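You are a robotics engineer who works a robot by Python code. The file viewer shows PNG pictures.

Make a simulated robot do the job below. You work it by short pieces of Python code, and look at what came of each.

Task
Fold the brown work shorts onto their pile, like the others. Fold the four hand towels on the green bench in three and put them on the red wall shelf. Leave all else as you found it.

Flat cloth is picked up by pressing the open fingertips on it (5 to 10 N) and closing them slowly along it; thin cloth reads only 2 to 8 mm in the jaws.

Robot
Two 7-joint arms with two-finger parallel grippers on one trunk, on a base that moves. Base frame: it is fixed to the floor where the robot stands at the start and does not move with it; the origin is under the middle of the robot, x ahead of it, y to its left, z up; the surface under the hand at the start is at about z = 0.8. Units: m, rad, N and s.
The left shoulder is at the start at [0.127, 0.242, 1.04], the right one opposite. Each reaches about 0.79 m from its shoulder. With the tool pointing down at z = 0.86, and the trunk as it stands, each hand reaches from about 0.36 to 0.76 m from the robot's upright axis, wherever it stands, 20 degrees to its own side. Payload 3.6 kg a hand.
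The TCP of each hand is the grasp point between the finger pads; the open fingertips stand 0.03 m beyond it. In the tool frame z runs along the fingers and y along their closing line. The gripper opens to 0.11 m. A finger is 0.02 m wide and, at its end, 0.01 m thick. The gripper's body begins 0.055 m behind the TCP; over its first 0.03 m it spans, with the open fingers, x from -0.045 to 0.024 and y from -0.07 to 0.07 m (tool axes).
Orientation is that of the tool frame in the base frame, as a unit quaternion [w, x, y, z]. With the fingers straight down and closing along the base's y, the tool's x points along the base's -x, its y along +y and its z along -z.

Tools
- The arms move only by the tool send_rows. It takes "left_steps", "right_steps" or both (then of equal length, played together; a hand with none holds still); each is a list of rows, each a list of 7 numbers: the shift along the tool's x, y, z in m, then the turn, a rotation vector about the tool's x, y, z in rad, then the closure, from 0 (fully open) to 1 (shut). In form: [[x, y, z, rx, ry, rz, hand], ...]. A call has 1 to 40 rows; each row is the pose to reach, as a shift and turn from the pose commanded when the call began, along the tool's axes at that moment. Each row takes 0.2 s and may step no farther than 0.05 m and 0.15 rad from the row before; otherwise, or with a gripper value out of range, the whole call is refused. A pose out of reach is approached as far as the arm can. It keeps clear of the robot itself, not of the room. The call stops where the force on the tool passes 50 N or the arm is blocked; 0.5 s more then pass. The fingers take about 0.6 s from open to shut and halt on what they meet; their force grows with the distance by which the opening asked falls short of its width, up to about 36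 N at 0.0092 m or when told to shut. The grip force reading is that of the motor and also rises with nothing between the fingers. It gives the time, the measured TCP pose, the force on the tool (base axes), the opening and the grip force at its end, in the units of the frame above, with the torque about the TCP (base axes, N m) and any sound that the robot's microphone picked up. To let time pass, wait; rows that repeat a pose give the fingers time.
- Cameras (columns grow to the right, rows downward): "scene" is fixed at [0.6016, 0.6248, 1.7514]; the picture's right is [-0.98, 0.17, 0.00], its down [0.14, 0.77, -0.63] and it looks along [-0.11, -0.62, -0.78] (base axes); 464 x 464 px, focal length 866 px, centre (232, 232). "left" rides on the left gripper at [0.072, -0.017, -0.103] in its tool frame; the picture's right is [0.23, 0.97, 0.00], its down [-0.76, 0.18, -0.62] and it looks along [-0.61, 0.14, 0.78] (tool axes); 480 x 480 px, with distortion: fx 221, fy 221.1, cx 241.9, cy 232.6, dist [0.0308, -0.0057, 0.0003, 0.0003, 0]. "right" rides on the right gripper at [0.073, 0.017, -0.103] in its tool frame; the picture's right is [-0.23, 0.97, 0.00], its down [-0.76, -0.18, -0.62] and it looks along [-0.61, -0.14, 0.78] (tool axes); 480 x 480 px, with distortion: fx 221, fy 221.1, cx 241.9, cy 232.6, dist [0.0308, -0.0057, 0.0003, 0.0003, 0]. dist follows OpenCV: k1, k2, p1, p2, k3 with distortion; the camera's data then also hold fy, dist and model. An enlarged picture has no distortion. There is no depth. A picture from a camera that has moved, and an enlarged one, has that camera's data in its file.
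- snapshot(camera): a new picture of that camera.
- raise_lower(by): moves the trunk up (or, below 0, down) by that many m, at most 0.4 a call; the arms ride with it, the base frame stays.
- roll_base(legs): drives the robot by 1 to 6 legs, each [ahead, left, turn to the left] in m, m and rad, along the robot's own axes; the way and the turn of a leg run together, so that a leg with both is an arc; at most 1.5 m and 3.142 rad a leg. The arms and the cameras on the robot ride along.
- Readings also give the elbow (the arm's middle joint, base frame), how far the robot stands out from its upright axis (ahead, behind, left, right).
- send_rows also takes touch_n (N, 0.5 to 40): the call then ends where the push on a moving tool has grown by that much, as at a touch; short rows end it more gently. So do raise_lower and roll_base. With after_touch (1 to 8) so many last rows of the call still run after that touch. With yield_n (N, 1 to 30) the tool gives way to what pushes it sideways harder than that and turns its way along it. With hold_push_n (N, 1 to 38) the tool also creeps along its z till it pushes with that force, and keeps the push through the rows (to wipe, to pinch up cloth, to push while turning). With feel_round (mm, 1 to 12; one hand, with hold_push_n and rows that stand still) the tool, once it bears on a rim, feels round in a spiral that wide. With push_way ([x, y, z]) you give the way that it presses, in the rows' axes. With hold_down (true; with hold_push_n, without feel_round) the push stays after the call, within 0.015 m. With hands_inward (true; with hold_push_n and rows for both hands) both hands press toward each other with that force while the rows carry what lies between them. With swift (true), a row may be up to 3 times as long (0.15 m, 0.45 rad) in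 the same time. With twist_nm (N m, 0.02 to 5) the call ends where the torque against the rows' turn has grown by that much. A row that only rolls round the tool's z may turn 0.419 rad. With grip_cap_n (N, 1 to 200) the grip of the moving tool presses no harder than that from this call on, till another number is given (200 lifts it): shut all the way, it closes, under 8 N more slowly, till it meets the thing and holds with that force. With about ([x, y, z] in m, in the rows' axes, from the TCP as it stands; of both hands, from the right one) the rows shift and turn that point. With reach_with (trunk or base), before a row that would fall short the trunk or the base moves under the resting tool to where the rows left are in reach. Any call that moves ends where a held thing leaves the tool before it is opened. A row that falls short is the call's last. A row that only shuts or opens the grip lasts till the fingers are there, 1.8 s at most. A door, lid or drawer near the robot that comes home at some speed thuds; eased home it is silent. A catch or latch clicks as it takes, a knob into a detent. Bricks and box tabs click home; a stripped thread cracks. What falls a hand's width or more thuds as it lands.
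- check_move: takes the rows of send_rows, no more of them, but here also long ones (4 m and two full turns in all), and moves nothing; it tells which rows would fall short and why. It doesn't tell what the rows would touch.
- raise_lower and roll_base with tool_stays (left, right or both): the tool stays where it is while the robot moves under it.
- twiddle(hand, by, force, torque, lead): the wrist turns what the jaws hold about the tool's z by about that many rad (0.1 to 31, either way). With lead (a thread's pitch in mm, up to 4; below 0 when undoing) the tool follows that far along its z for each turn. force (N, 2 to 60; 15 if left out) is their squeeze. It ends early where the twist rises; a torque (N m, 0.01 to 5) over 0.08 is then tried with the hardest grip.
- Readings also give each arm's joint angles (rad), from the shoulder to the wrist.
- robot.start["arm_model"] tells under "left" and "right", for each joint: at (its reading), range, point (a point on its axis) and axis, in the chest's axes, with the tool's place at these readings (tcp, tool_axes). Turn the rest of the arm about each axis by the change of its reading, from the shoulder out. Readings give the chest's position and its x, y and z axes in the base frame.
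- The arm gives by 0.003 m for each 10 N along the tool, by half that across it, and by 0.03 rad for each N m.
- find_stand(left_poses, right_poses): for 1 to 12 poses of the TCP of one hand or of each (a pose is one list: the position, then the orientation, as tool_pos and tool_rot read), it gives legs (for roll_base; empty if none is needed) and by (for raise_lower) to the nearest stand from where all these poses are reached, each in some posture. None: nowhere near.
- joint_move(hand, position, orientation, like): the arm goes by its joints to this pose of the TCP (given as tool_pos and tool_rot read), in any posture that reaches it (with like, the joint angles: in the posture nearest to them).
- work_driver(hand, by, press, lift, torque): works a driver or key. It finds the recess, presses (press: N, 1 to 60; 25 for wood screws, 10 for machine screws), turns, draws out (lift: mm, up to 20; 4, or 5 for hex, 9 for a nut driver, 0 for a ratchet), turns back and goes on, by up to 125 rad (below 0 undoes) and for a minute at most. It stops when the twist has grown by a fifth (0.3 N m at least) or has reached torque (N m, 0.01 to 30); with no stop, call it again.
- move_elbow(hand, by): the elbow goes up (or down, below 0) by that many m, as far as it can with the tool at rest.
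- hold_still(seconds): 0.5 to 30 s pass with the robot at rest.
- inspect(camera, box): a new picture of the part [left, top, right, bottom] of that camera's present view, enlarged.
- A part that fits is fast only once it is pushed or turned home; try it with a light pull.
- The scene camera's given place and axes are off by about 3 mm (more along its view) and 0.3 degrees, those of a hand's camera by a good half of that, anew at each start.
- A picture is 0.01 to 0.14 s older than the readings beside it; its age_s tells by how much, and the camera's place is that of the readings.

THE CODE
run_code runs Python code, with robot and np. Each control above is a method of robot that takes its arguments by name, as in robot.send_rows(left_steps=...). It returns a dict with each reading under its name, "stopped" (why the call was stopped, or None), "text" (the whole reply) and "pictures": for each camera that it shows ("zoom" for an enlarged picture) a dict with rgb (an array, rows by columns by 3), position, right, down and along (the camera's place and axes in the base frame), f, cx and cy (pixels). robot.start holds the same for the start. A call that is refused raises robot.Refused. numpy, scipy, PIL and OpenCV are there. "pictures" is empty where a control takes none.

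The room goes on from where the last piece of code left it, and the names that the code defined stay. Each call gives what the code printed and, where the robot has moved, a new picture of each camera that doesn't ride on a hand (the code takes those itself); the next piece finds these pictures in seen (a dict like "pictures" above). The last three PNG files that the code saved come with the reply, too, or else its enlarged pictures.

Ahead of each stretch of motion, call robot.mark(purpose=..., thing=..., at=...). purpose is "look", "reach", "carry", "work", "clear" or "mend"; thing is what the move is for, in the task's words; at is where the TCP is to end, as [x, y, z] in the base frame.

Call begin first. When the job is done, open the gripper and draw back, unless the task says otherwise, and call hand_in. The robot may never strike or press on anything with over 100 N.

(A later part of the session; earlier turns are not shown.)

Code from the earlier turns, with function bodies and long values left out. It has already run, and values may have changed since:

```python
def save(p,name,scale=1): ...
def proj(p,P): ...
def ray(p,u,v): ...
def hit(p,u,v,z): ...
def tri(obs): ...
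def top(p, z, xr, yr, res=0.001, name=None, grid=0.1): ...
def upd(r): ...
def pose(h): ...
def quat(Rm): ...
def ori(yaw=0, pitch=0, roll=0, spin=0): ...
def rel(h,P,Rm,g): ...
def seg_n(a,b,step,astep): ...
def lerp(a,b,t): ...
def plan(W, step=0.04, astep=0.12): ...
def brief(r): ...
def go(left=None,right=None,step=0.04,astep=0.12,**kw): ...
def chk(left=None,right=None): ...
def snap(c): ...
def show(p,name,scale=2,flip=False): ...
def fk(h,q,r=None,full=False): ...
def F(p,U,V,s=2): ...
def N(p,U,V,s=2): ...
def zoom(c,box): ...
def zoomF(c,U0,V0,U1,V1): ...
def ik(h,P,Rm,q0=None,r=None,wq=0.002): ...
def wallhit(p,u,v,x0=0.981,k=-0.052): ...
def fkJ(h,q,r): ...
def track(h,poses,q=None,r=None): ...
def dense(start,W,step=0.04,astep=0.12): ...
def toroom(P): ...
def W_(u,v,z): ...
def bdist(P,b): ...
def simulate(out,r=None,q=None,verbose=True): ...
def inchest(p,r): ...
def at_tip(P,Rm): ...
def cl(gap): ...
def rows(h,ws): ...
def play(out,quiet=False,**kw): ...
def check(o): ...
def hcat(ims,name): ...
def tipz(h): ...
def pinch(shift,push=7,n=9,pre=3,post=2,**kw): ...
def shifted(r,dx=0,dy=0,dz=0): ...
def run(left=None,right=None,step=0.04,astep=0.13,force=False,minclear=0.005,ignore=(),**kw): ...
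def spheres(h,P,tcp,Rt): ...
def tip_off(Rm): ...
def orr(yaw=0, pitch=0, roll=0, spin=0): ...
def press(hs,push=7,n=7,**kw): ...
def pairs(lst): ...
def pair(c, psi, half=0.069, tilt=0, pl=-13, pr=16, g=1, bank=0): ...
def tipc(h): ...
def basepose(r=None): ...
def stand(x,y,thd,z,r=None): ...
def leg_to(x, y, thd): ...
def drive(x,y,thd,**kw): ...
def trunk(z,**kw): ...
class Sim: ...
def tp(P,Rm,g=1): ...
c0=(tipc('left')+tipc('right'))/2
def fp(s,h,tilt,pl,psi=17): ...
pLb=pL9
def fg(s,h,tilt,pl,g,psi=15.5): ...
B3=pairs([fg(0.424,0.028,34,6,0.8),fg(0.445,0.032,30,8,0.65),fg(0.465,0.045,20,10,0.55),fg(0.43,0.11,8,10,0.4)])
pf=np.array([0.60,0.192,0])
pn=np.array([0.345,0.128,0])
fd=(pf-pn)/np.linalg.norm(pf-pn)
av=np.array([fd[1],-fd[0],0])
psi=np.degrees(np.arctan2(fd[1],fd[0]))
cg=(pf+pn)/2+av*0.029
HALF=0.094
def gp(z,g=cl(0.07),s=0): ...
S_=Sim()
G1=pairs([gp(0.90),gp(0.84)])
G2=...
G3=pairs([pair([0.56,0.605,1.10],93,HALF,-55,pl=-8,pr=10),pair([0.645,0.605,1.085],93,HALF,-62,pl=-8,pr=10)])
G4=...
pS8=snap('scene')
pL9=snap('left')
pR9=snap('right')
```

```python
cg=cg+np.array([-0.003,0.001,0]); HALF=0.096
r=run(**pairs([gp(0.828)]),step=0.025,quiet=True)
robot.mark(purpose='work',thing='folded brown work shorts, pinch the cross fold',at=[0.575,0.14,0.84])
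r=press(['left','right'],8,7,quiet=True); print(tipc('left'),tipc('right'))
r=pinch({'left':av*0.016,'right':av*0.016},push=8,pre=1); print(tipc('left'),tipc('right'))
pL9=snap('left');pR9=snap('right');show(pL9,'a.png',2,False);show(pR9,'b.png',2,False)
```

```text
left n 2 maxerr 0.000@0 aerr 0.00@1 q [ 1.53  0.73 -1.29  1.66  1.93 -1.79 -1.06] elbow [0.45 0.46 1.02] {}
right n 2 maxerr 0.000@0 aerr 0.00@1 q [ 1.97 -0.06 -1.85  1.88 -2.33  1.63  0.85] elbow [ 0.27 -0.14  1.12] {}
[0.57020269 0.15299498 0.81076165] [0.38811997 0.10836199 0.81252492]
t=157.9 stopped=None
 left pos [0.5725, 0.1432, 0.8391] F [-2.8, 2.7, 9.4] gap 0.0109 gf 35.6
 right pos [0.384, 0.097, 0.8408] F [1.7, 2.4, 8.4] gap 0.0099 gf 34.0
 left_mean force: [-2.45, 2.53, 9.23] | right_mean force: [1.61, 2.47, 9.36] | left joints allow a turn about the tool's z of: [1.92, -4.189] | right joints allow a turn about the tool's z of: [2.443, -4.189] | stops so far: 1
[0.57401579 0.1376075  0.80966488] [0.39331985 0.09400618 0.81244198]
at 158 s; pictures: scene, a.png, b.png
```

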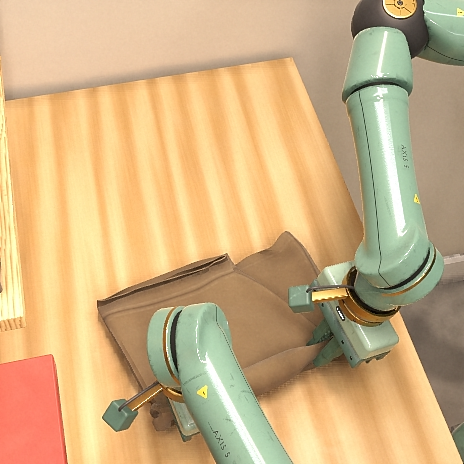

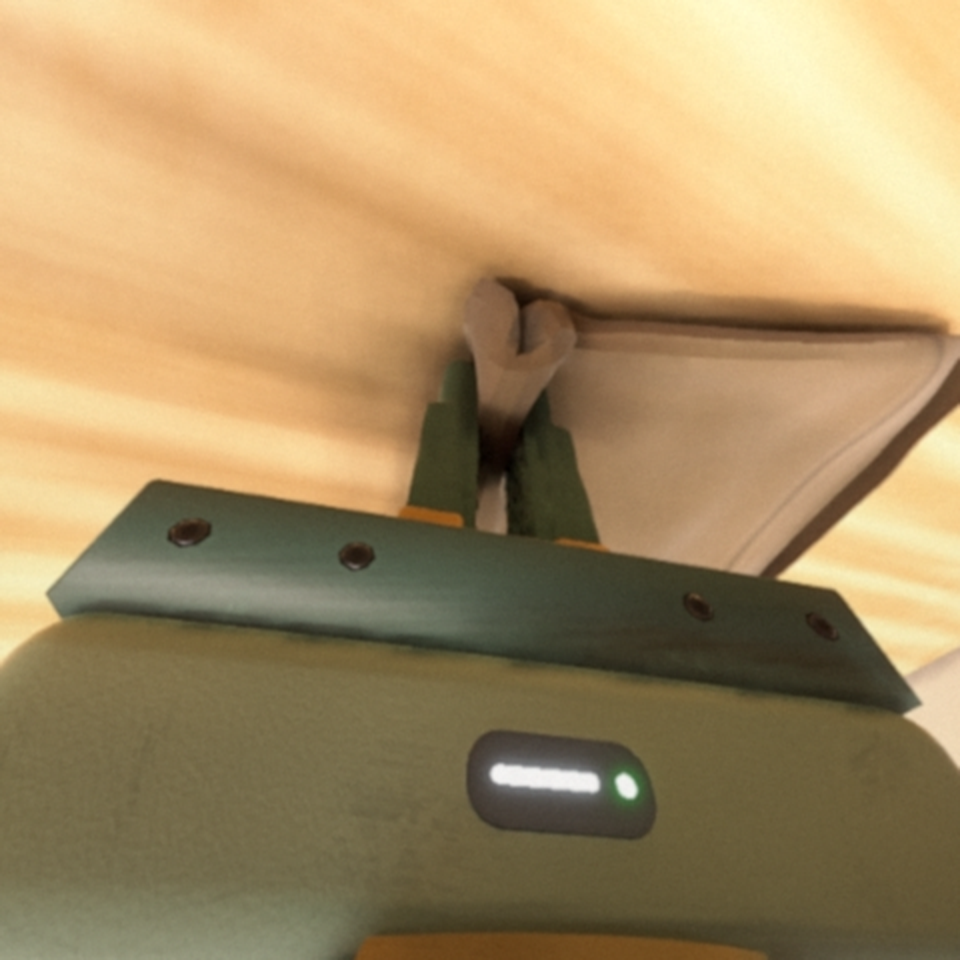

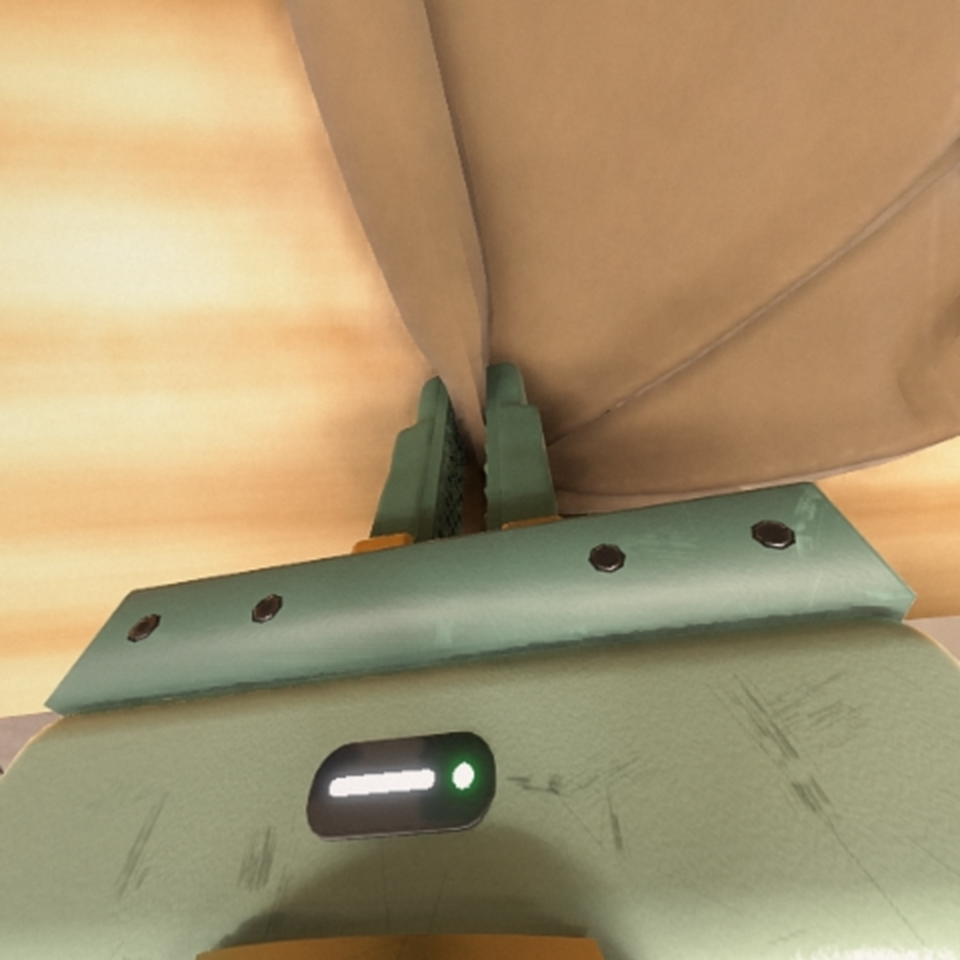

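```python
HALF=np.linalg.norm((tipc('left')-tipc('right'))[:2])/2-0.0005; print(HALF)
G2=pairs([pair([0.485,0.10,0.88],14,HALF,-11,pl=0,pr=16),pair([0.485,0.06,1.0],18,HALF,-8,pl=0,pr=16),pair([0.48,0.03,1.035],40,HALF,-12,pl=-4,pr=13),pair([0.485,0.01,1.04],68,HALF,-25,pl=-7,pr=11)])
G3=pairs([pair([0.56,0.605,1.09],93,HALF,-50,pl=-7,pr=11),pair([0.64,0.605,1.07],93,HALF,-60,pl=-7,pr=11)])
G4=pairs([pair([0.62,0.605,1.01],93,HALF,-58,pl=-7,pr=11),pair([0.53,0.605,0.93],93,HALF,-50,pl=-7,pr=11),pair([0.44,0.605,0.865],93,HALF,-42,pl=-7,pr=11)])
S_=Sim(); S_.go(**G2); S_.stand(z=1.15); S_.stand(-0.15,0.60,3); S_.go(**G3); S_.go(**G4)
robot.mark(purpose='carry',thing='folded brown work shorts, onto their pile',at=[0.42,0.70,0.89])
r=run(**G2,step=0.03)
pS8=snap('scene');pL9=snap('left');pR9=snap('right');show(pL9,'a.png',2,False);show(pR9,'b.png',2,False);show(pS8,'c.png')
```

```text
0.09244096940380041
left n 14 maxerr 0.000@5 aerr 0.00@13 q [ 2.16  0.64 -1.5   1.88  2.11 -1.81  0.24] elbow [0.45 0.44 1.18] {'wood': (0.047, 'cam', 5)}
right n 14 maxerr 0.000@5 aerr 0.00@2 q [ 2.32  0.55 -1.7   1.85 -1.93  1.52 -0.74] elbow [ 0.15 -0.29  1.22] {}
 arms (0.051, 'box', 'cam', 11)
stand [ -0.04   0.2  -22.1    1.15] err 0.000 {'left': [0.51, 0.1, 1.13], 'right': [0.44, -0.08, 1.13]}
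left n 1 maxerr 0.000@0 aerr 0.00@0 q [ 2.09  0.61 -1.51  1.8   2.09 -1.79  0.17] elbow [0.43 0.44 1.24] {}
right n 1 maxerr 0.000@0 aerr 0.00@0 q [ 2.25  0.52 -1.73  1.76 -1.91  1.49 -0.79] elbow [ 0.13 -0.27  1.28] {}
 arms (0.056, 'box', 'cam', 0)
stand [-0.15  0.6   3.    1.15] err 0.000 {'left': [0.39, 0.75, 1.13], 'right': [0.4, 0.55, 1.13]}
left n 1 maxerr 0.000@0 aerr 0.00@0 q [ 2.09  0.61 -1.51  1.8   2.09 -1.79  0.17] elbow [0.17 1.01 1.24] {}
right n 1 maxerr 0.000@0 aerr 0.00@0 q [ 2.25  0.52 -1.73  1.76 -1.91  1.49 -0.79] elbow [0.21 0.25 1.28] {}
 arms (0.056, 'box', 'cam', 0)
left n 7 maxerr 0.000@6 aerr 0.00@6 q [ 1.78  0.24 -1.48  1.14  1.02 -1.11 -0.2 ] elbow [0.23 0.91 1.15] {}
right n 7 maxerr 0.000@6 aerr 0.00@6 q [ 1.93  0.46 -1.76  1.26 -2.41  0.81 -0.7 ] elbow [0.25 0.27 1.19] {}
 arms (0.056, 'box', 'cam', 6)
left n 8 maxerr 0.000@2 aerr 0.00@2 q [ 1.48  0.51 -1.62  1.87  0.98 -1.48  0.35] elbow [0.19 0.99 1.06] {}
right n 8 maxerr 0.000@7 aerr 0.00@7 q [ 1.8   0.64 -2.03  1.95 -2.84  1.07 -0.16] elbow [0.22 0.21 1.14] {}
 arms (0.056, 'box', 'cam', 7)
left n 16 maxerr 0.000@7 aerr 0.00@15 q [ 2.16  0.64 -1.5   1.88  2.11 -1.81  0.24] elbow [0.45 0.44 1.18] {'wood': (0.047, 'cam', 7)}
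right n 16 maxerr 0.000@10 aerr 0.00@10 q [ 2.32  0.55 -1.7   1.85 -1.93  1.52 -0.74] elbow [ 0.15 -0.29  1.22] {}
 arms (0.051, 'box', 'cam', 13)
t=161.7 stopped=None
 left pos [0.5105, 0.1018, 1.0639] F [-1.5, -4.8, -1.5] gap 0.0099 gf 31.8
 right pos [0.4374, -0.0759, 1.0637] F [1.9, 4.1, -0.3] gap 0.0085 gf 29.5
 left joints allow a turn about the tool's z of: [3.84, -3.316] | right joints allow a turn about the tool's z of: [4.189, -2.269] | stops so far: 1
at 163 s; pictures: scene, a.png, b.png, c.png
```

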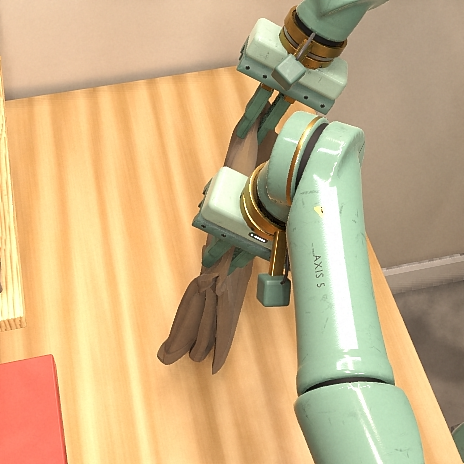

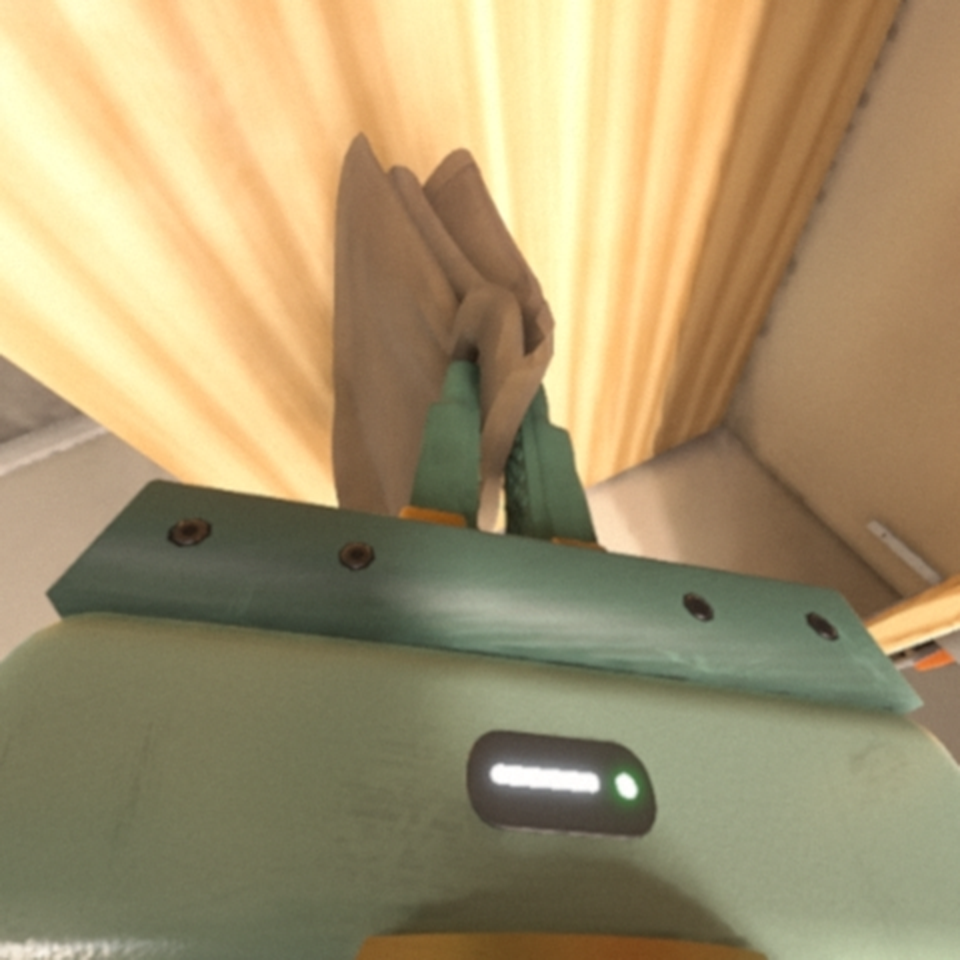

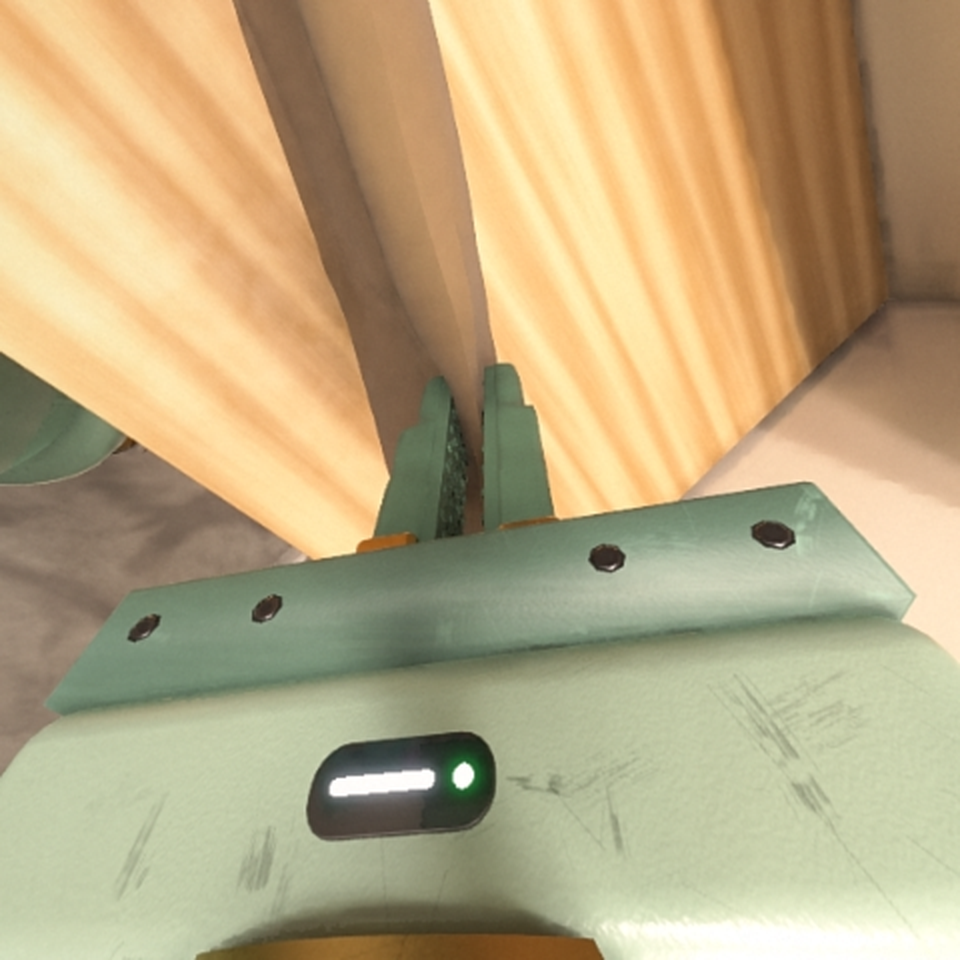

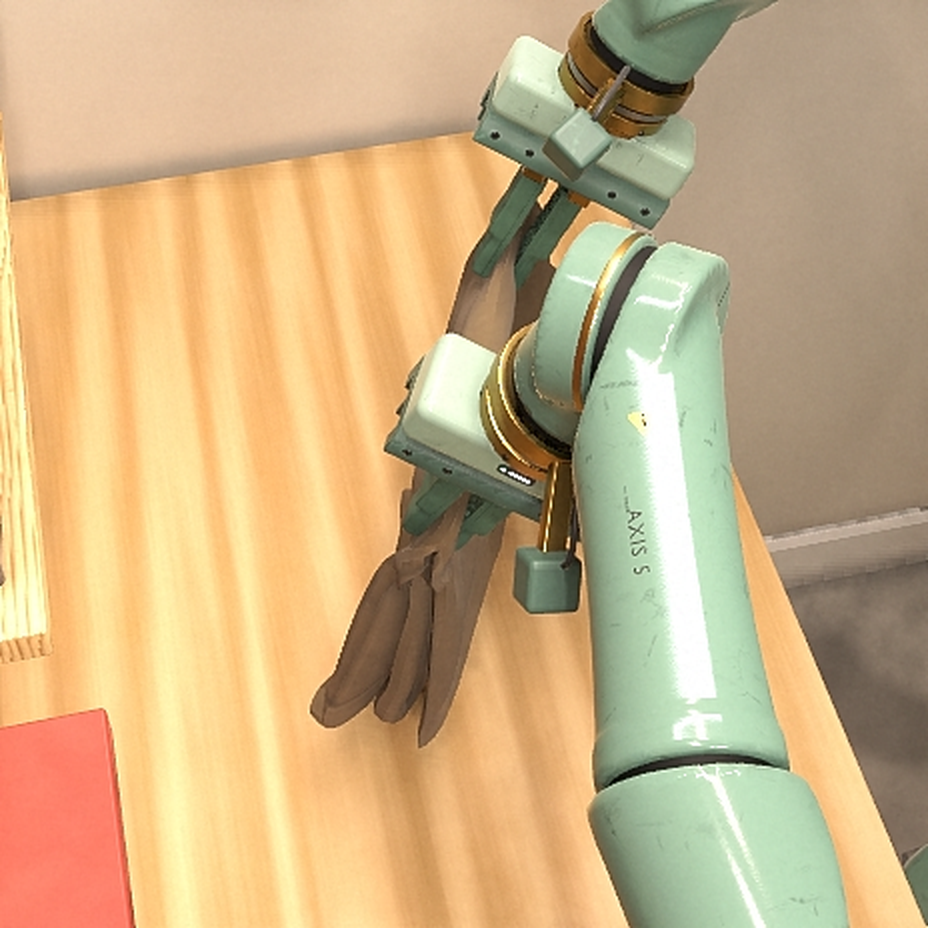

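```python
print('hem bottom',tri([N(pS8,425,745),N(pL9,360,132)]),'waist bottom',tri([N(pS8,325,724),N(pL9,462,150)]))
HALF-=0.0015
trunk(1.15); drive(-0.15,0.60,3)
pLc=snap('left');pRc=snap('right')
G3=pairs([pair([0.54,0.605,1.09],93,HALF,-48,pl=-7,pr=11),pair([0.625,0.605,1.08],93,HALF,-60,pl=-7,pr=11)])
r=run(**G3,step=0.03)
pL9=snap('left');pR9=snap('right');show(pL9,'a.png',2,False);show(pR9,'b.png',2,False);show(pLc,'c.png')
```

```text
hem bottom (array([0.5333618 , 0.11582025, 0.84572081]), array([0.0025, 0.0025])) waist bottom (array([0.59010127, 0.0915079 , 0.84327618]), array([0.0035, 0.0035]))
chest [0.0239, 0.1732, 1.1505] stopped None []
base [-0.152  0.604] 3.6 z 1.1509 stopped None []
left n 8 maxerr 0.000@7 aerr 0.00@7 q [ 1.79  0.24 -1.49  1.19  1.04 -1.16 -0.16] elbow [0.23 0.92 1.16] {}
right n 8 maxerr 0.000@7 aerr 0.00@7 q [ 1.9   0.52 -1.69  1.35 -2.48  0.9  -0.72] elbow [0.24 0.26 1.19] {}
 arms (0.053, 'box', 'cam', 7)
t=172.6 stopped=None
 left pos [0.5947, 0.6957, 1.0946] F [0.7, -3.8, -1.2] gap 0.0099 gf 31.3
 right pos [0.6045, 0.5063, 1.094] F [0.4, 2.3, -0.7] gap 0.0082 gf 28.4
 left joints allow a turn about the tool's z of: [3.142, -4.014] | right joints allow a turn about the tool's z of: [4.189, -2.967] | stops so far: 1
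at 174 s; pictures: scene, a.png, b.png, c.png
```

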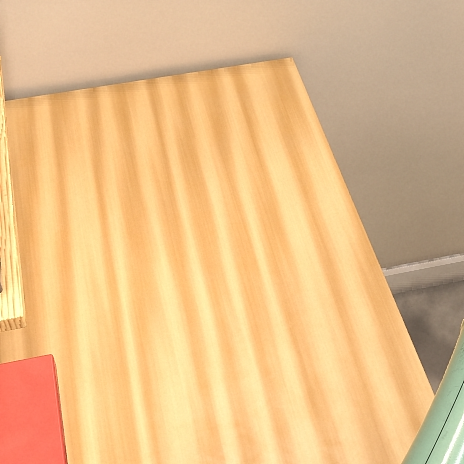

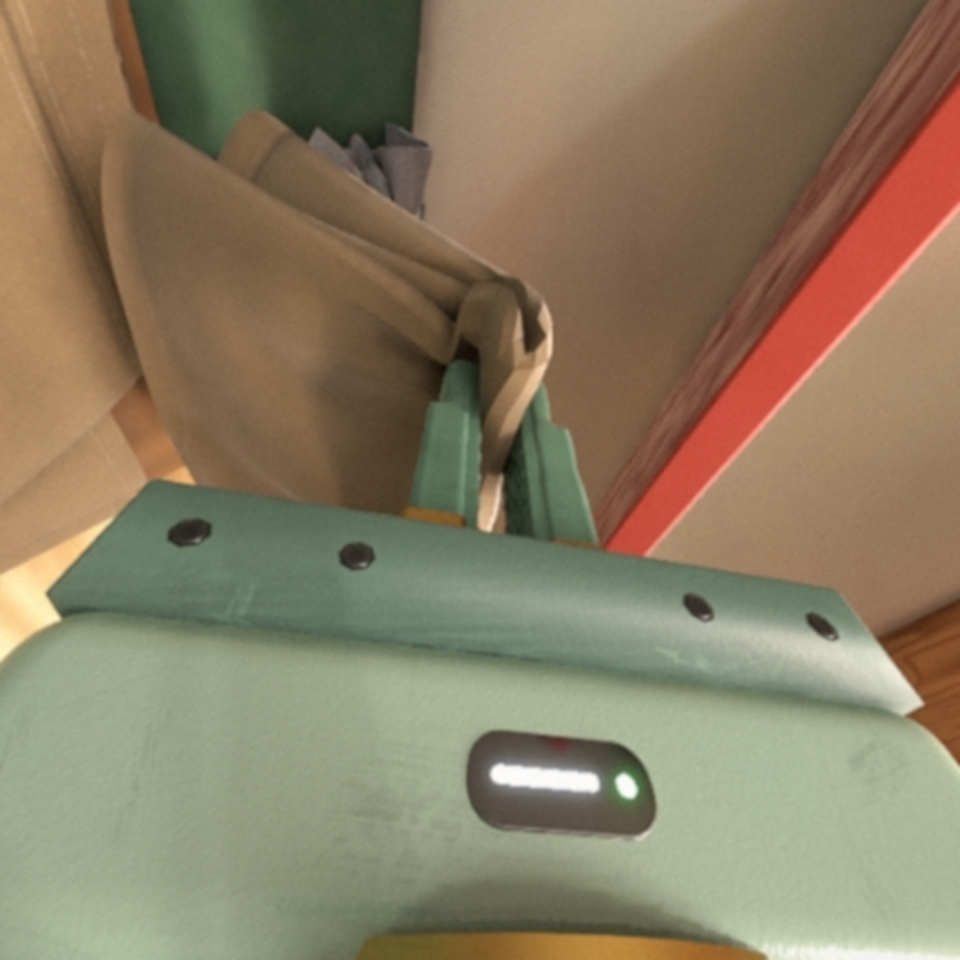

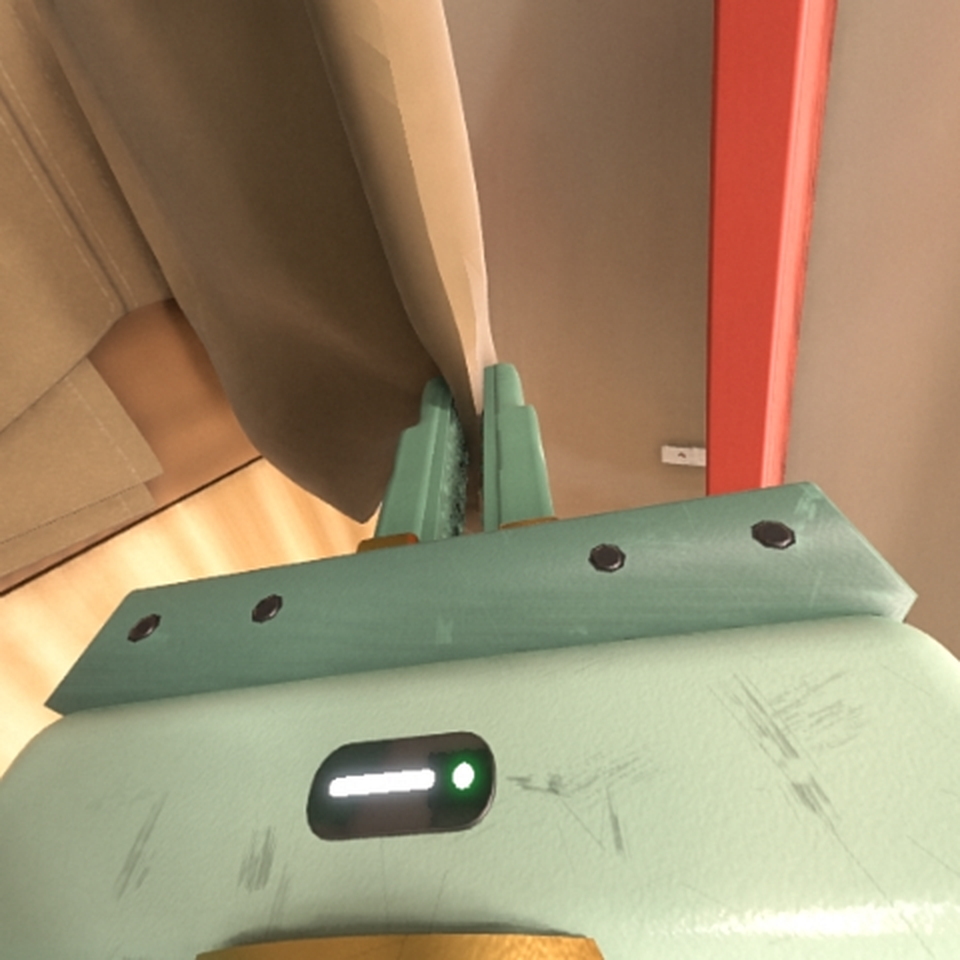

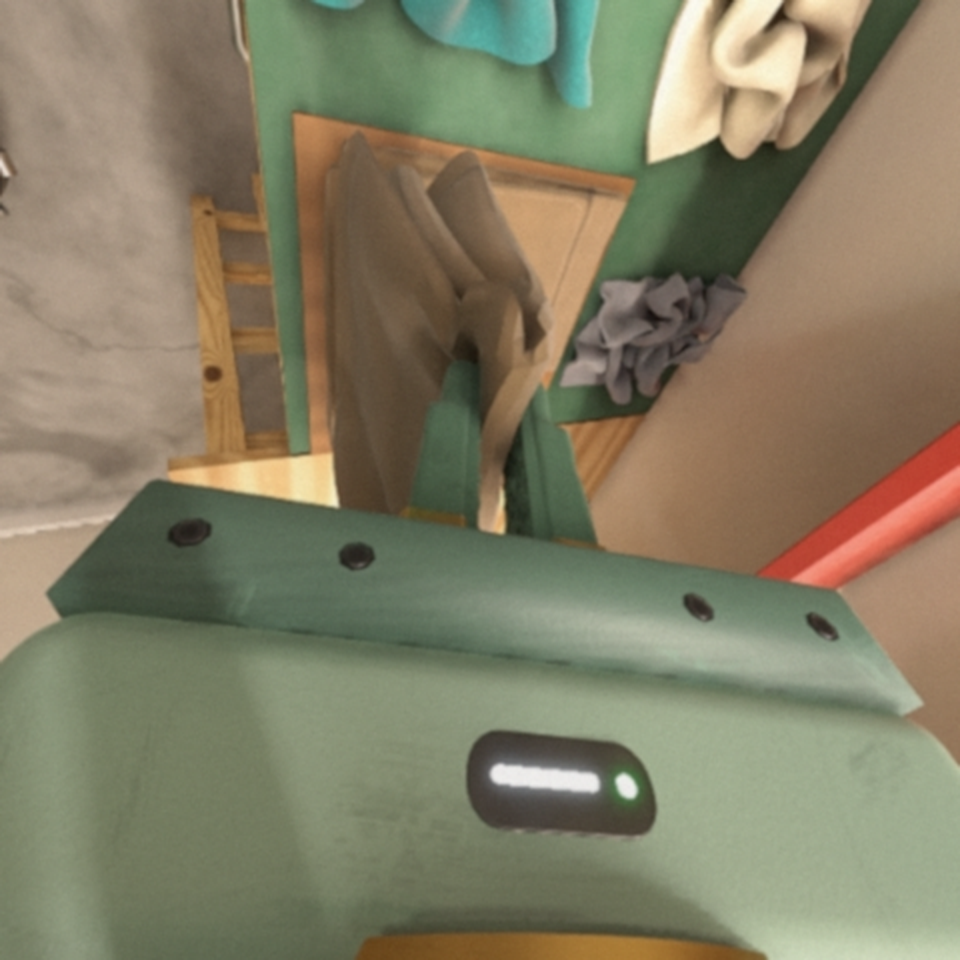

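```python
print(hit(*N(pL9,135,112),0.89),hit(*N(pL9,260,112),0.895),hit(*N(pR9,365,522),0.89))
G4=pairs([pair([0.612,0.607,1.03],93,HALF,-60,pl=-7,pr=11),pair([0.565,0.606,0.975],93,HALF,-55,pl=-7,pr=11),pair([0.50,0.604,0.92],93,HALF,-48,pl=-7,pr=11)])
r=run(**G4,step=0.015)
pL9=snap('left');pR9=snap('right');show(pL9,'a.png',2,False);show(pR9,'b.png',2,False)
hcat([top(pL9,0.85,(0.35,0.8),(0.4,0.8),0.0008,None,0.05),top(pR9,0.85,(0.35,0.8),(0.35,0.75),0.0008,None,0.05)],'c.png')
```

```text
[0.63420629 0.71819416 0.89      ] [0.68977142 0.72334793 0.895     ] [0.69260553 0.38720056 0.89      ]
left n 15 maxerr 0.000@0 aerr 0.00@0 q [ 1.56  0.44 -1.58  1.71  0.98 -1.4   0.23] elbow [0.2  0.97 1.09] {}
right n 15 maxerr 0.000@4 aerr 0.00@4 q [ 1.71  0.68 -1.78  1.82 -2.79  1.1  -0.42] elbow [0.22 0.21 1.13] {}
 arms (0.052, 'box', 'cam', 0)
t=179.6 stopped=None
 left pos [0.4735, 0.6971, 0.9401] F [0.8, -4.9, -0.7] gap 0.0099 gf 31.4
 right pos [0.4853, 0.5068, 0.9398] F [-0.5, 3.5, 0.4] gap 0.0082 gf 26.8
 left joints allow a turn about the tool's z of: [3.84, -3.84] | right joints allow a turn about the tool's z of: [3.491, -3.491] | stops so far: 1
at 180 s; pictures: scene, a.png, b.png, c.png
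```

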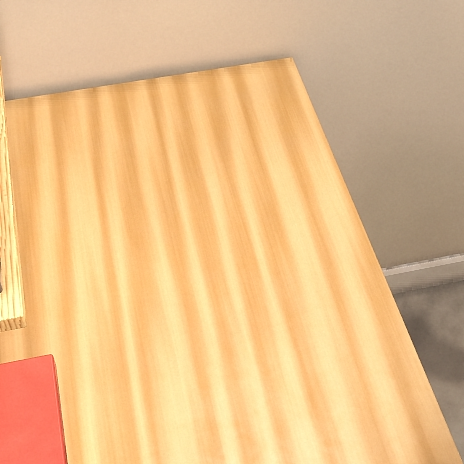

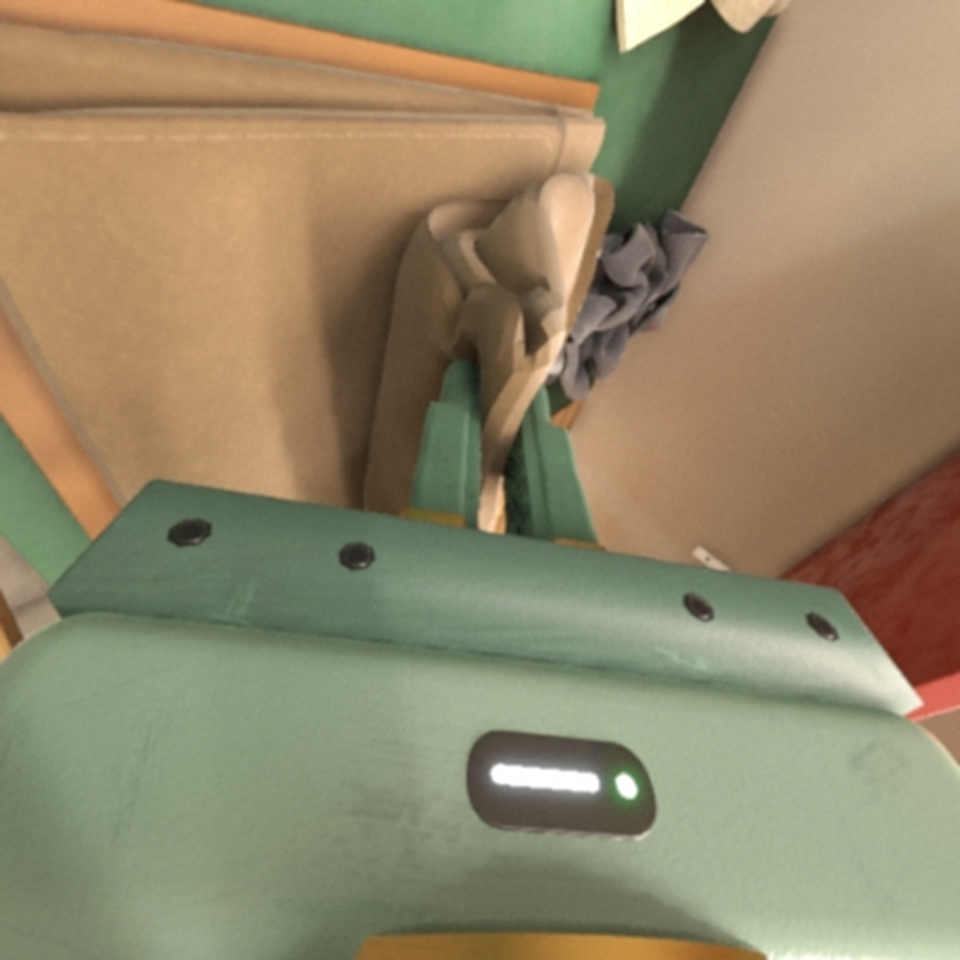

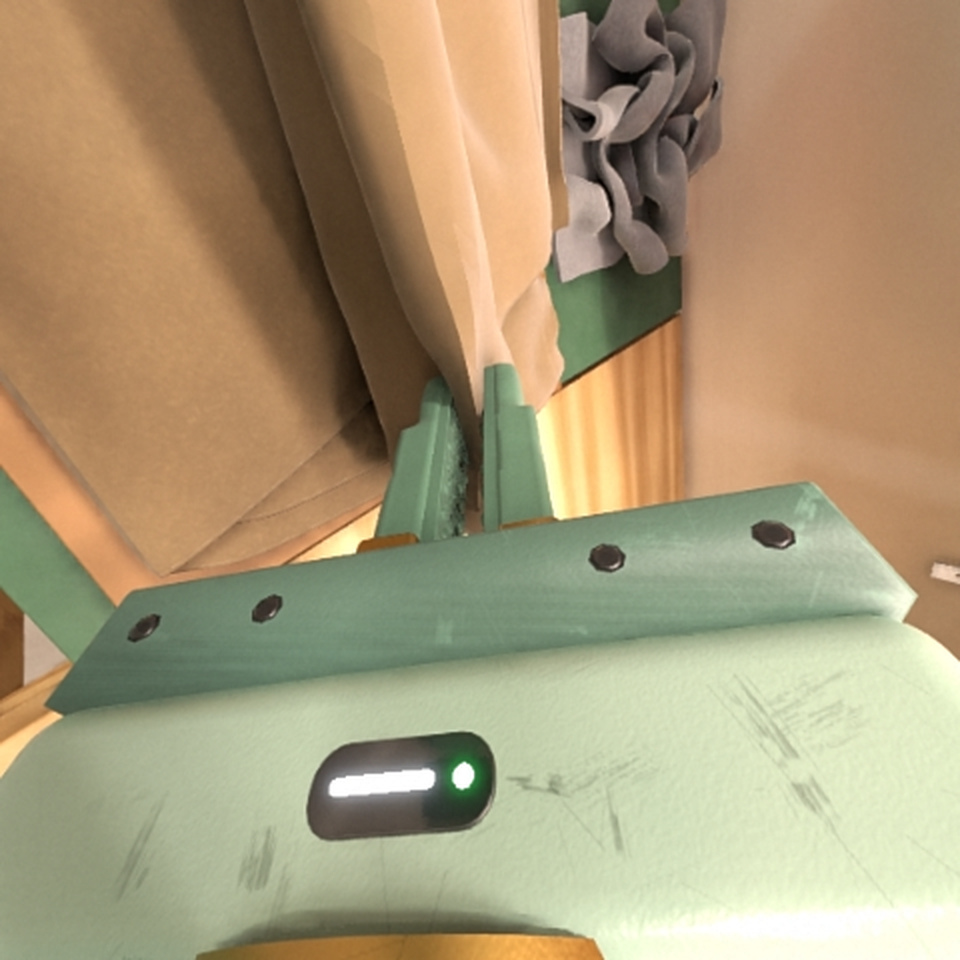

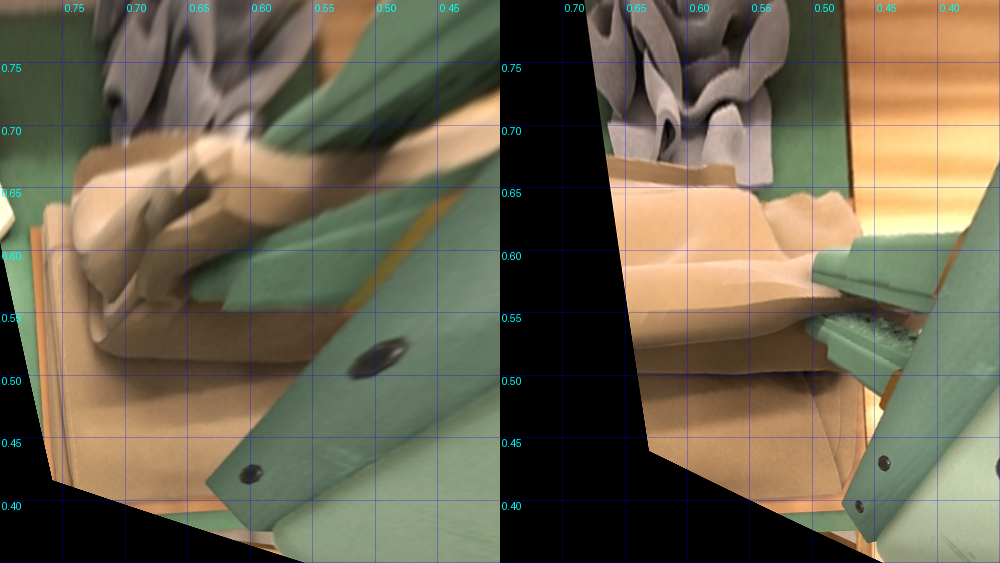

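```python
G5=pairs([pair([0.46,0.612,0.893],93,HALF,-45,pl=-7,pr=11),pair([0.435,0.615,0.866],93,HALF,-42,pl=-7,pr=11)])
r=run(**G5,step=0.015)
pL9=snap('left');pR9=snap('right');show(pL9,'a.png',2,False);show(pR9,'b.png',2,False)
hcat([top(pL9,0.85,(0.35,0.8),(0.4,0.8),0.0008,None,0.05),top(pR9,0.85,(0.35,0.8),(0.35,0.75),0.0008,None,0.05)],'c.png')
```

```text
left n 7 maxerr 0.000@0 aerr 0.00@0 q [ 1.48  0.52 -1.64  1.88  0.98 -1.46  0.36] elbow [0.19 0.99 1.07] {}
right n 7 maxerr 0.000@1 aerr 0.00@4 q [ 1.85  0.6  -2.1   1.96 -2.84  1.06 -0.07] elbow [0.23 0.23 1.16] {}
 arms (0.053, 'box', 'cam', 6)
t=181.6 stopped=None
 left pos [0.4103, 0.7083, 0.8895] F [2.2, -4.6, -0.6] gap 0.0099 gf 31.7
 right pos [0.4204, 0.5175, 0.8882] F [0.1, 2.8, 0.7] gap 0.0082 gf 27.8
 left joints allow a turn about the tool's z of: [4.014, -3.665] | right joints allow a turn about the tool's z of: [3.142, -3.491] | stops so far: 1
at 182 s; pictures: scene, a.png, b.png, c.png
```

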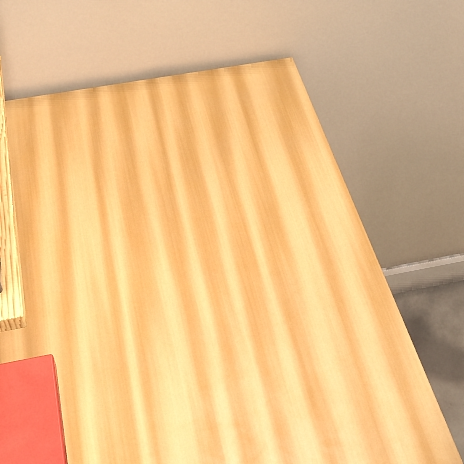

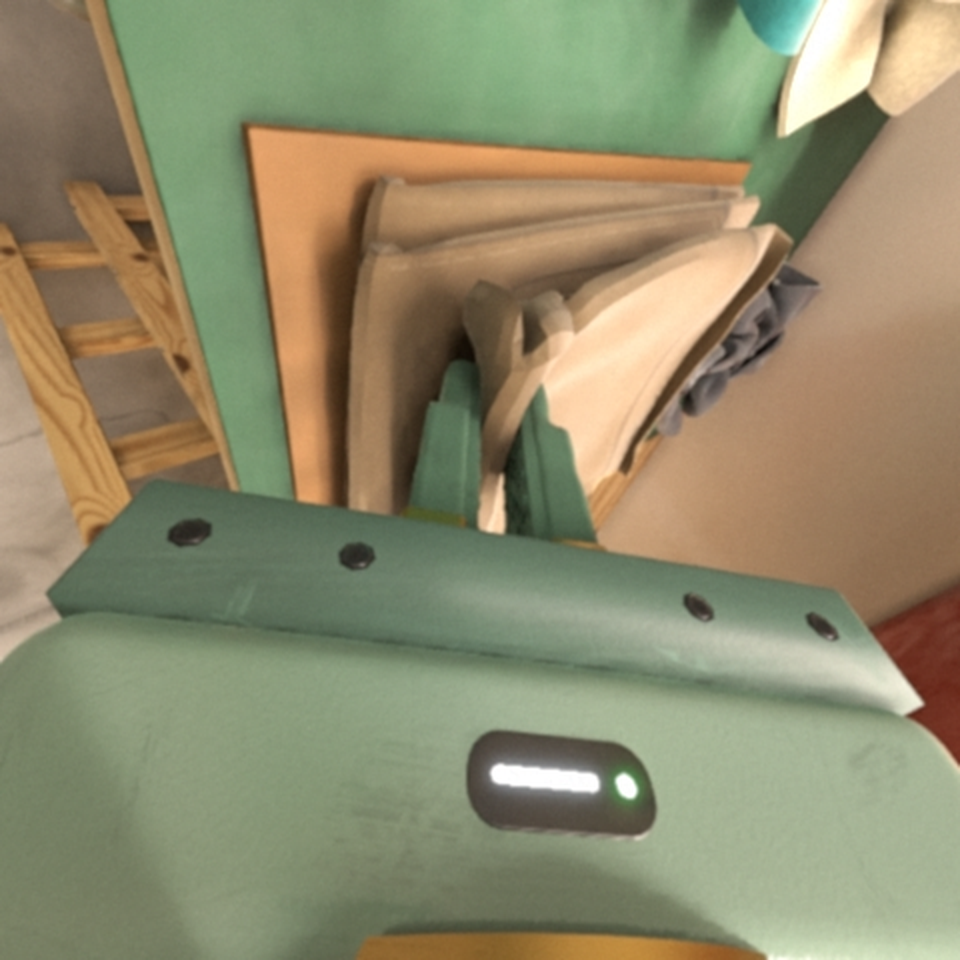

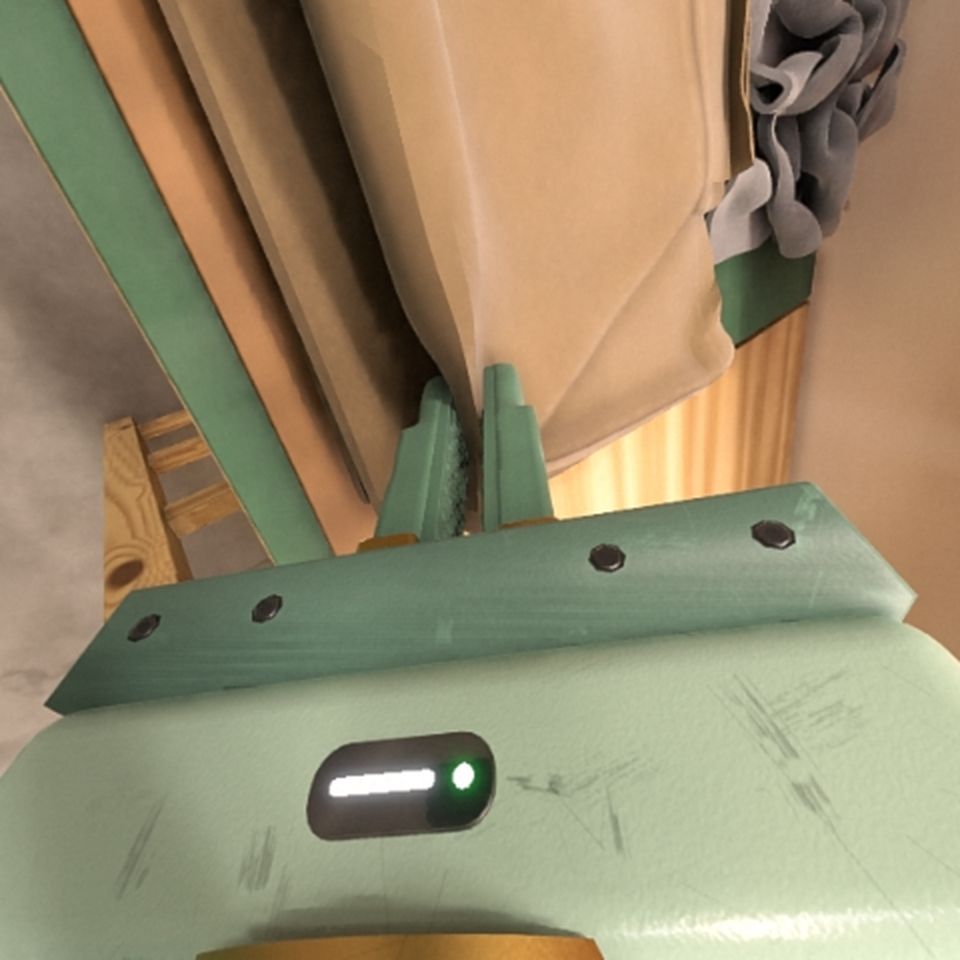

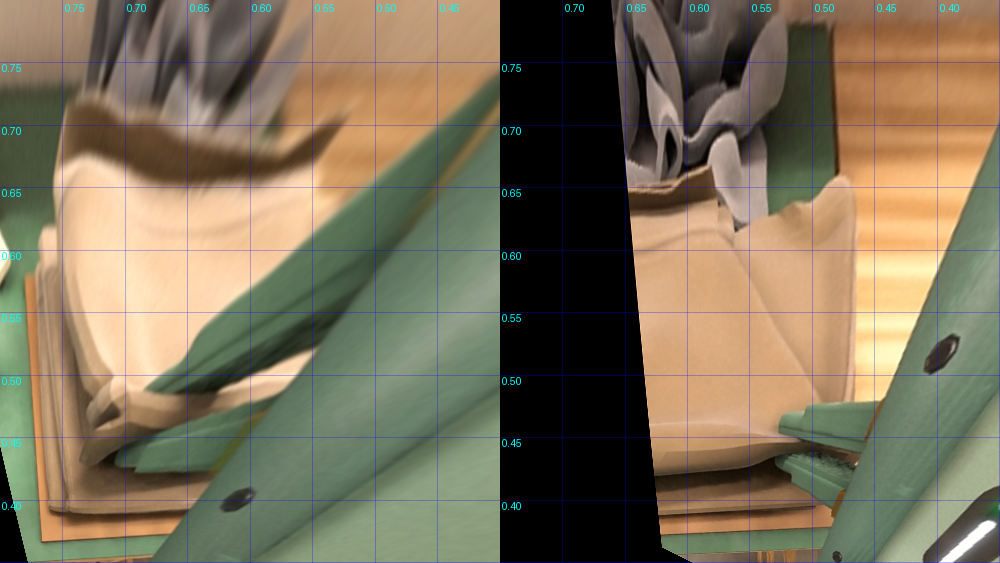

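```python
robot.mark(purpose='clear',thing='folded brown work shorts',at=[0.40,0.72,1.02])
G6=pairs([pair([0.433,0.615,0.868],93,HALF,-42,pl=-7,pr=11,g=0.78),pair([0.405,0.615,0.885],93,HALF,-40,pl=-7,pr=11,g=0.68),pair([0.375,0.615,0.93],93,HALF,-32,pl=-7,pr=11,g=0.55),pair([0.43,0.615,1.0],93,HALF+0.015,-22,pl=-7,pr=11,g=0.4)])
r=run(**G6,step=0.02)
pL9=snap('left');pR9=snap('right');show(pL9,'a.png',2,False);show(pR9,'b.png',2,False)
hcat([top(pL9,0.85,(0.35,0.8),(0.4,0.8),0.0008,None,0.05),top(pR9,0.85,(0.35,0.8),(0.35,0.75),0.0008,None,0.05)],'c.png')
```

```text
left n 11 maxerr 0.000@0 aerr 0.00@0 q [ 1.81  0.51 -1.48  1.72  1.85 -1.71  0.14] elbow [0.2  0.99 1.17] {}
right n 11 maxerr 0.000@0 aerr 0.00@0 q [ 2.18  0.63 -1.97  1.79 -1.87  1.2  -0.77] elbow [0.21 0.22 1.25] {}
 arms (0.053, 'box', 'cam', 5)
t=184.3 stopped=None
 left pos [0.4128, 0.7251, 1.0266] F [-0.4, -0.2, 0.3] gap 0.0663 gf 0.1
 right pos [0.4248, 0.5019, 1.0265] F [0.5, -0.2, 0.0] gap 0.066 gf 0.0
 left joints allow a turn about the tool's z of: [3.316, -2.967] | right joints allow a turn about the tool's z of: [4.363, -2.269] | stops so far: 1
at 184 s; pictures: scene, a.png, b.png, c.png
```

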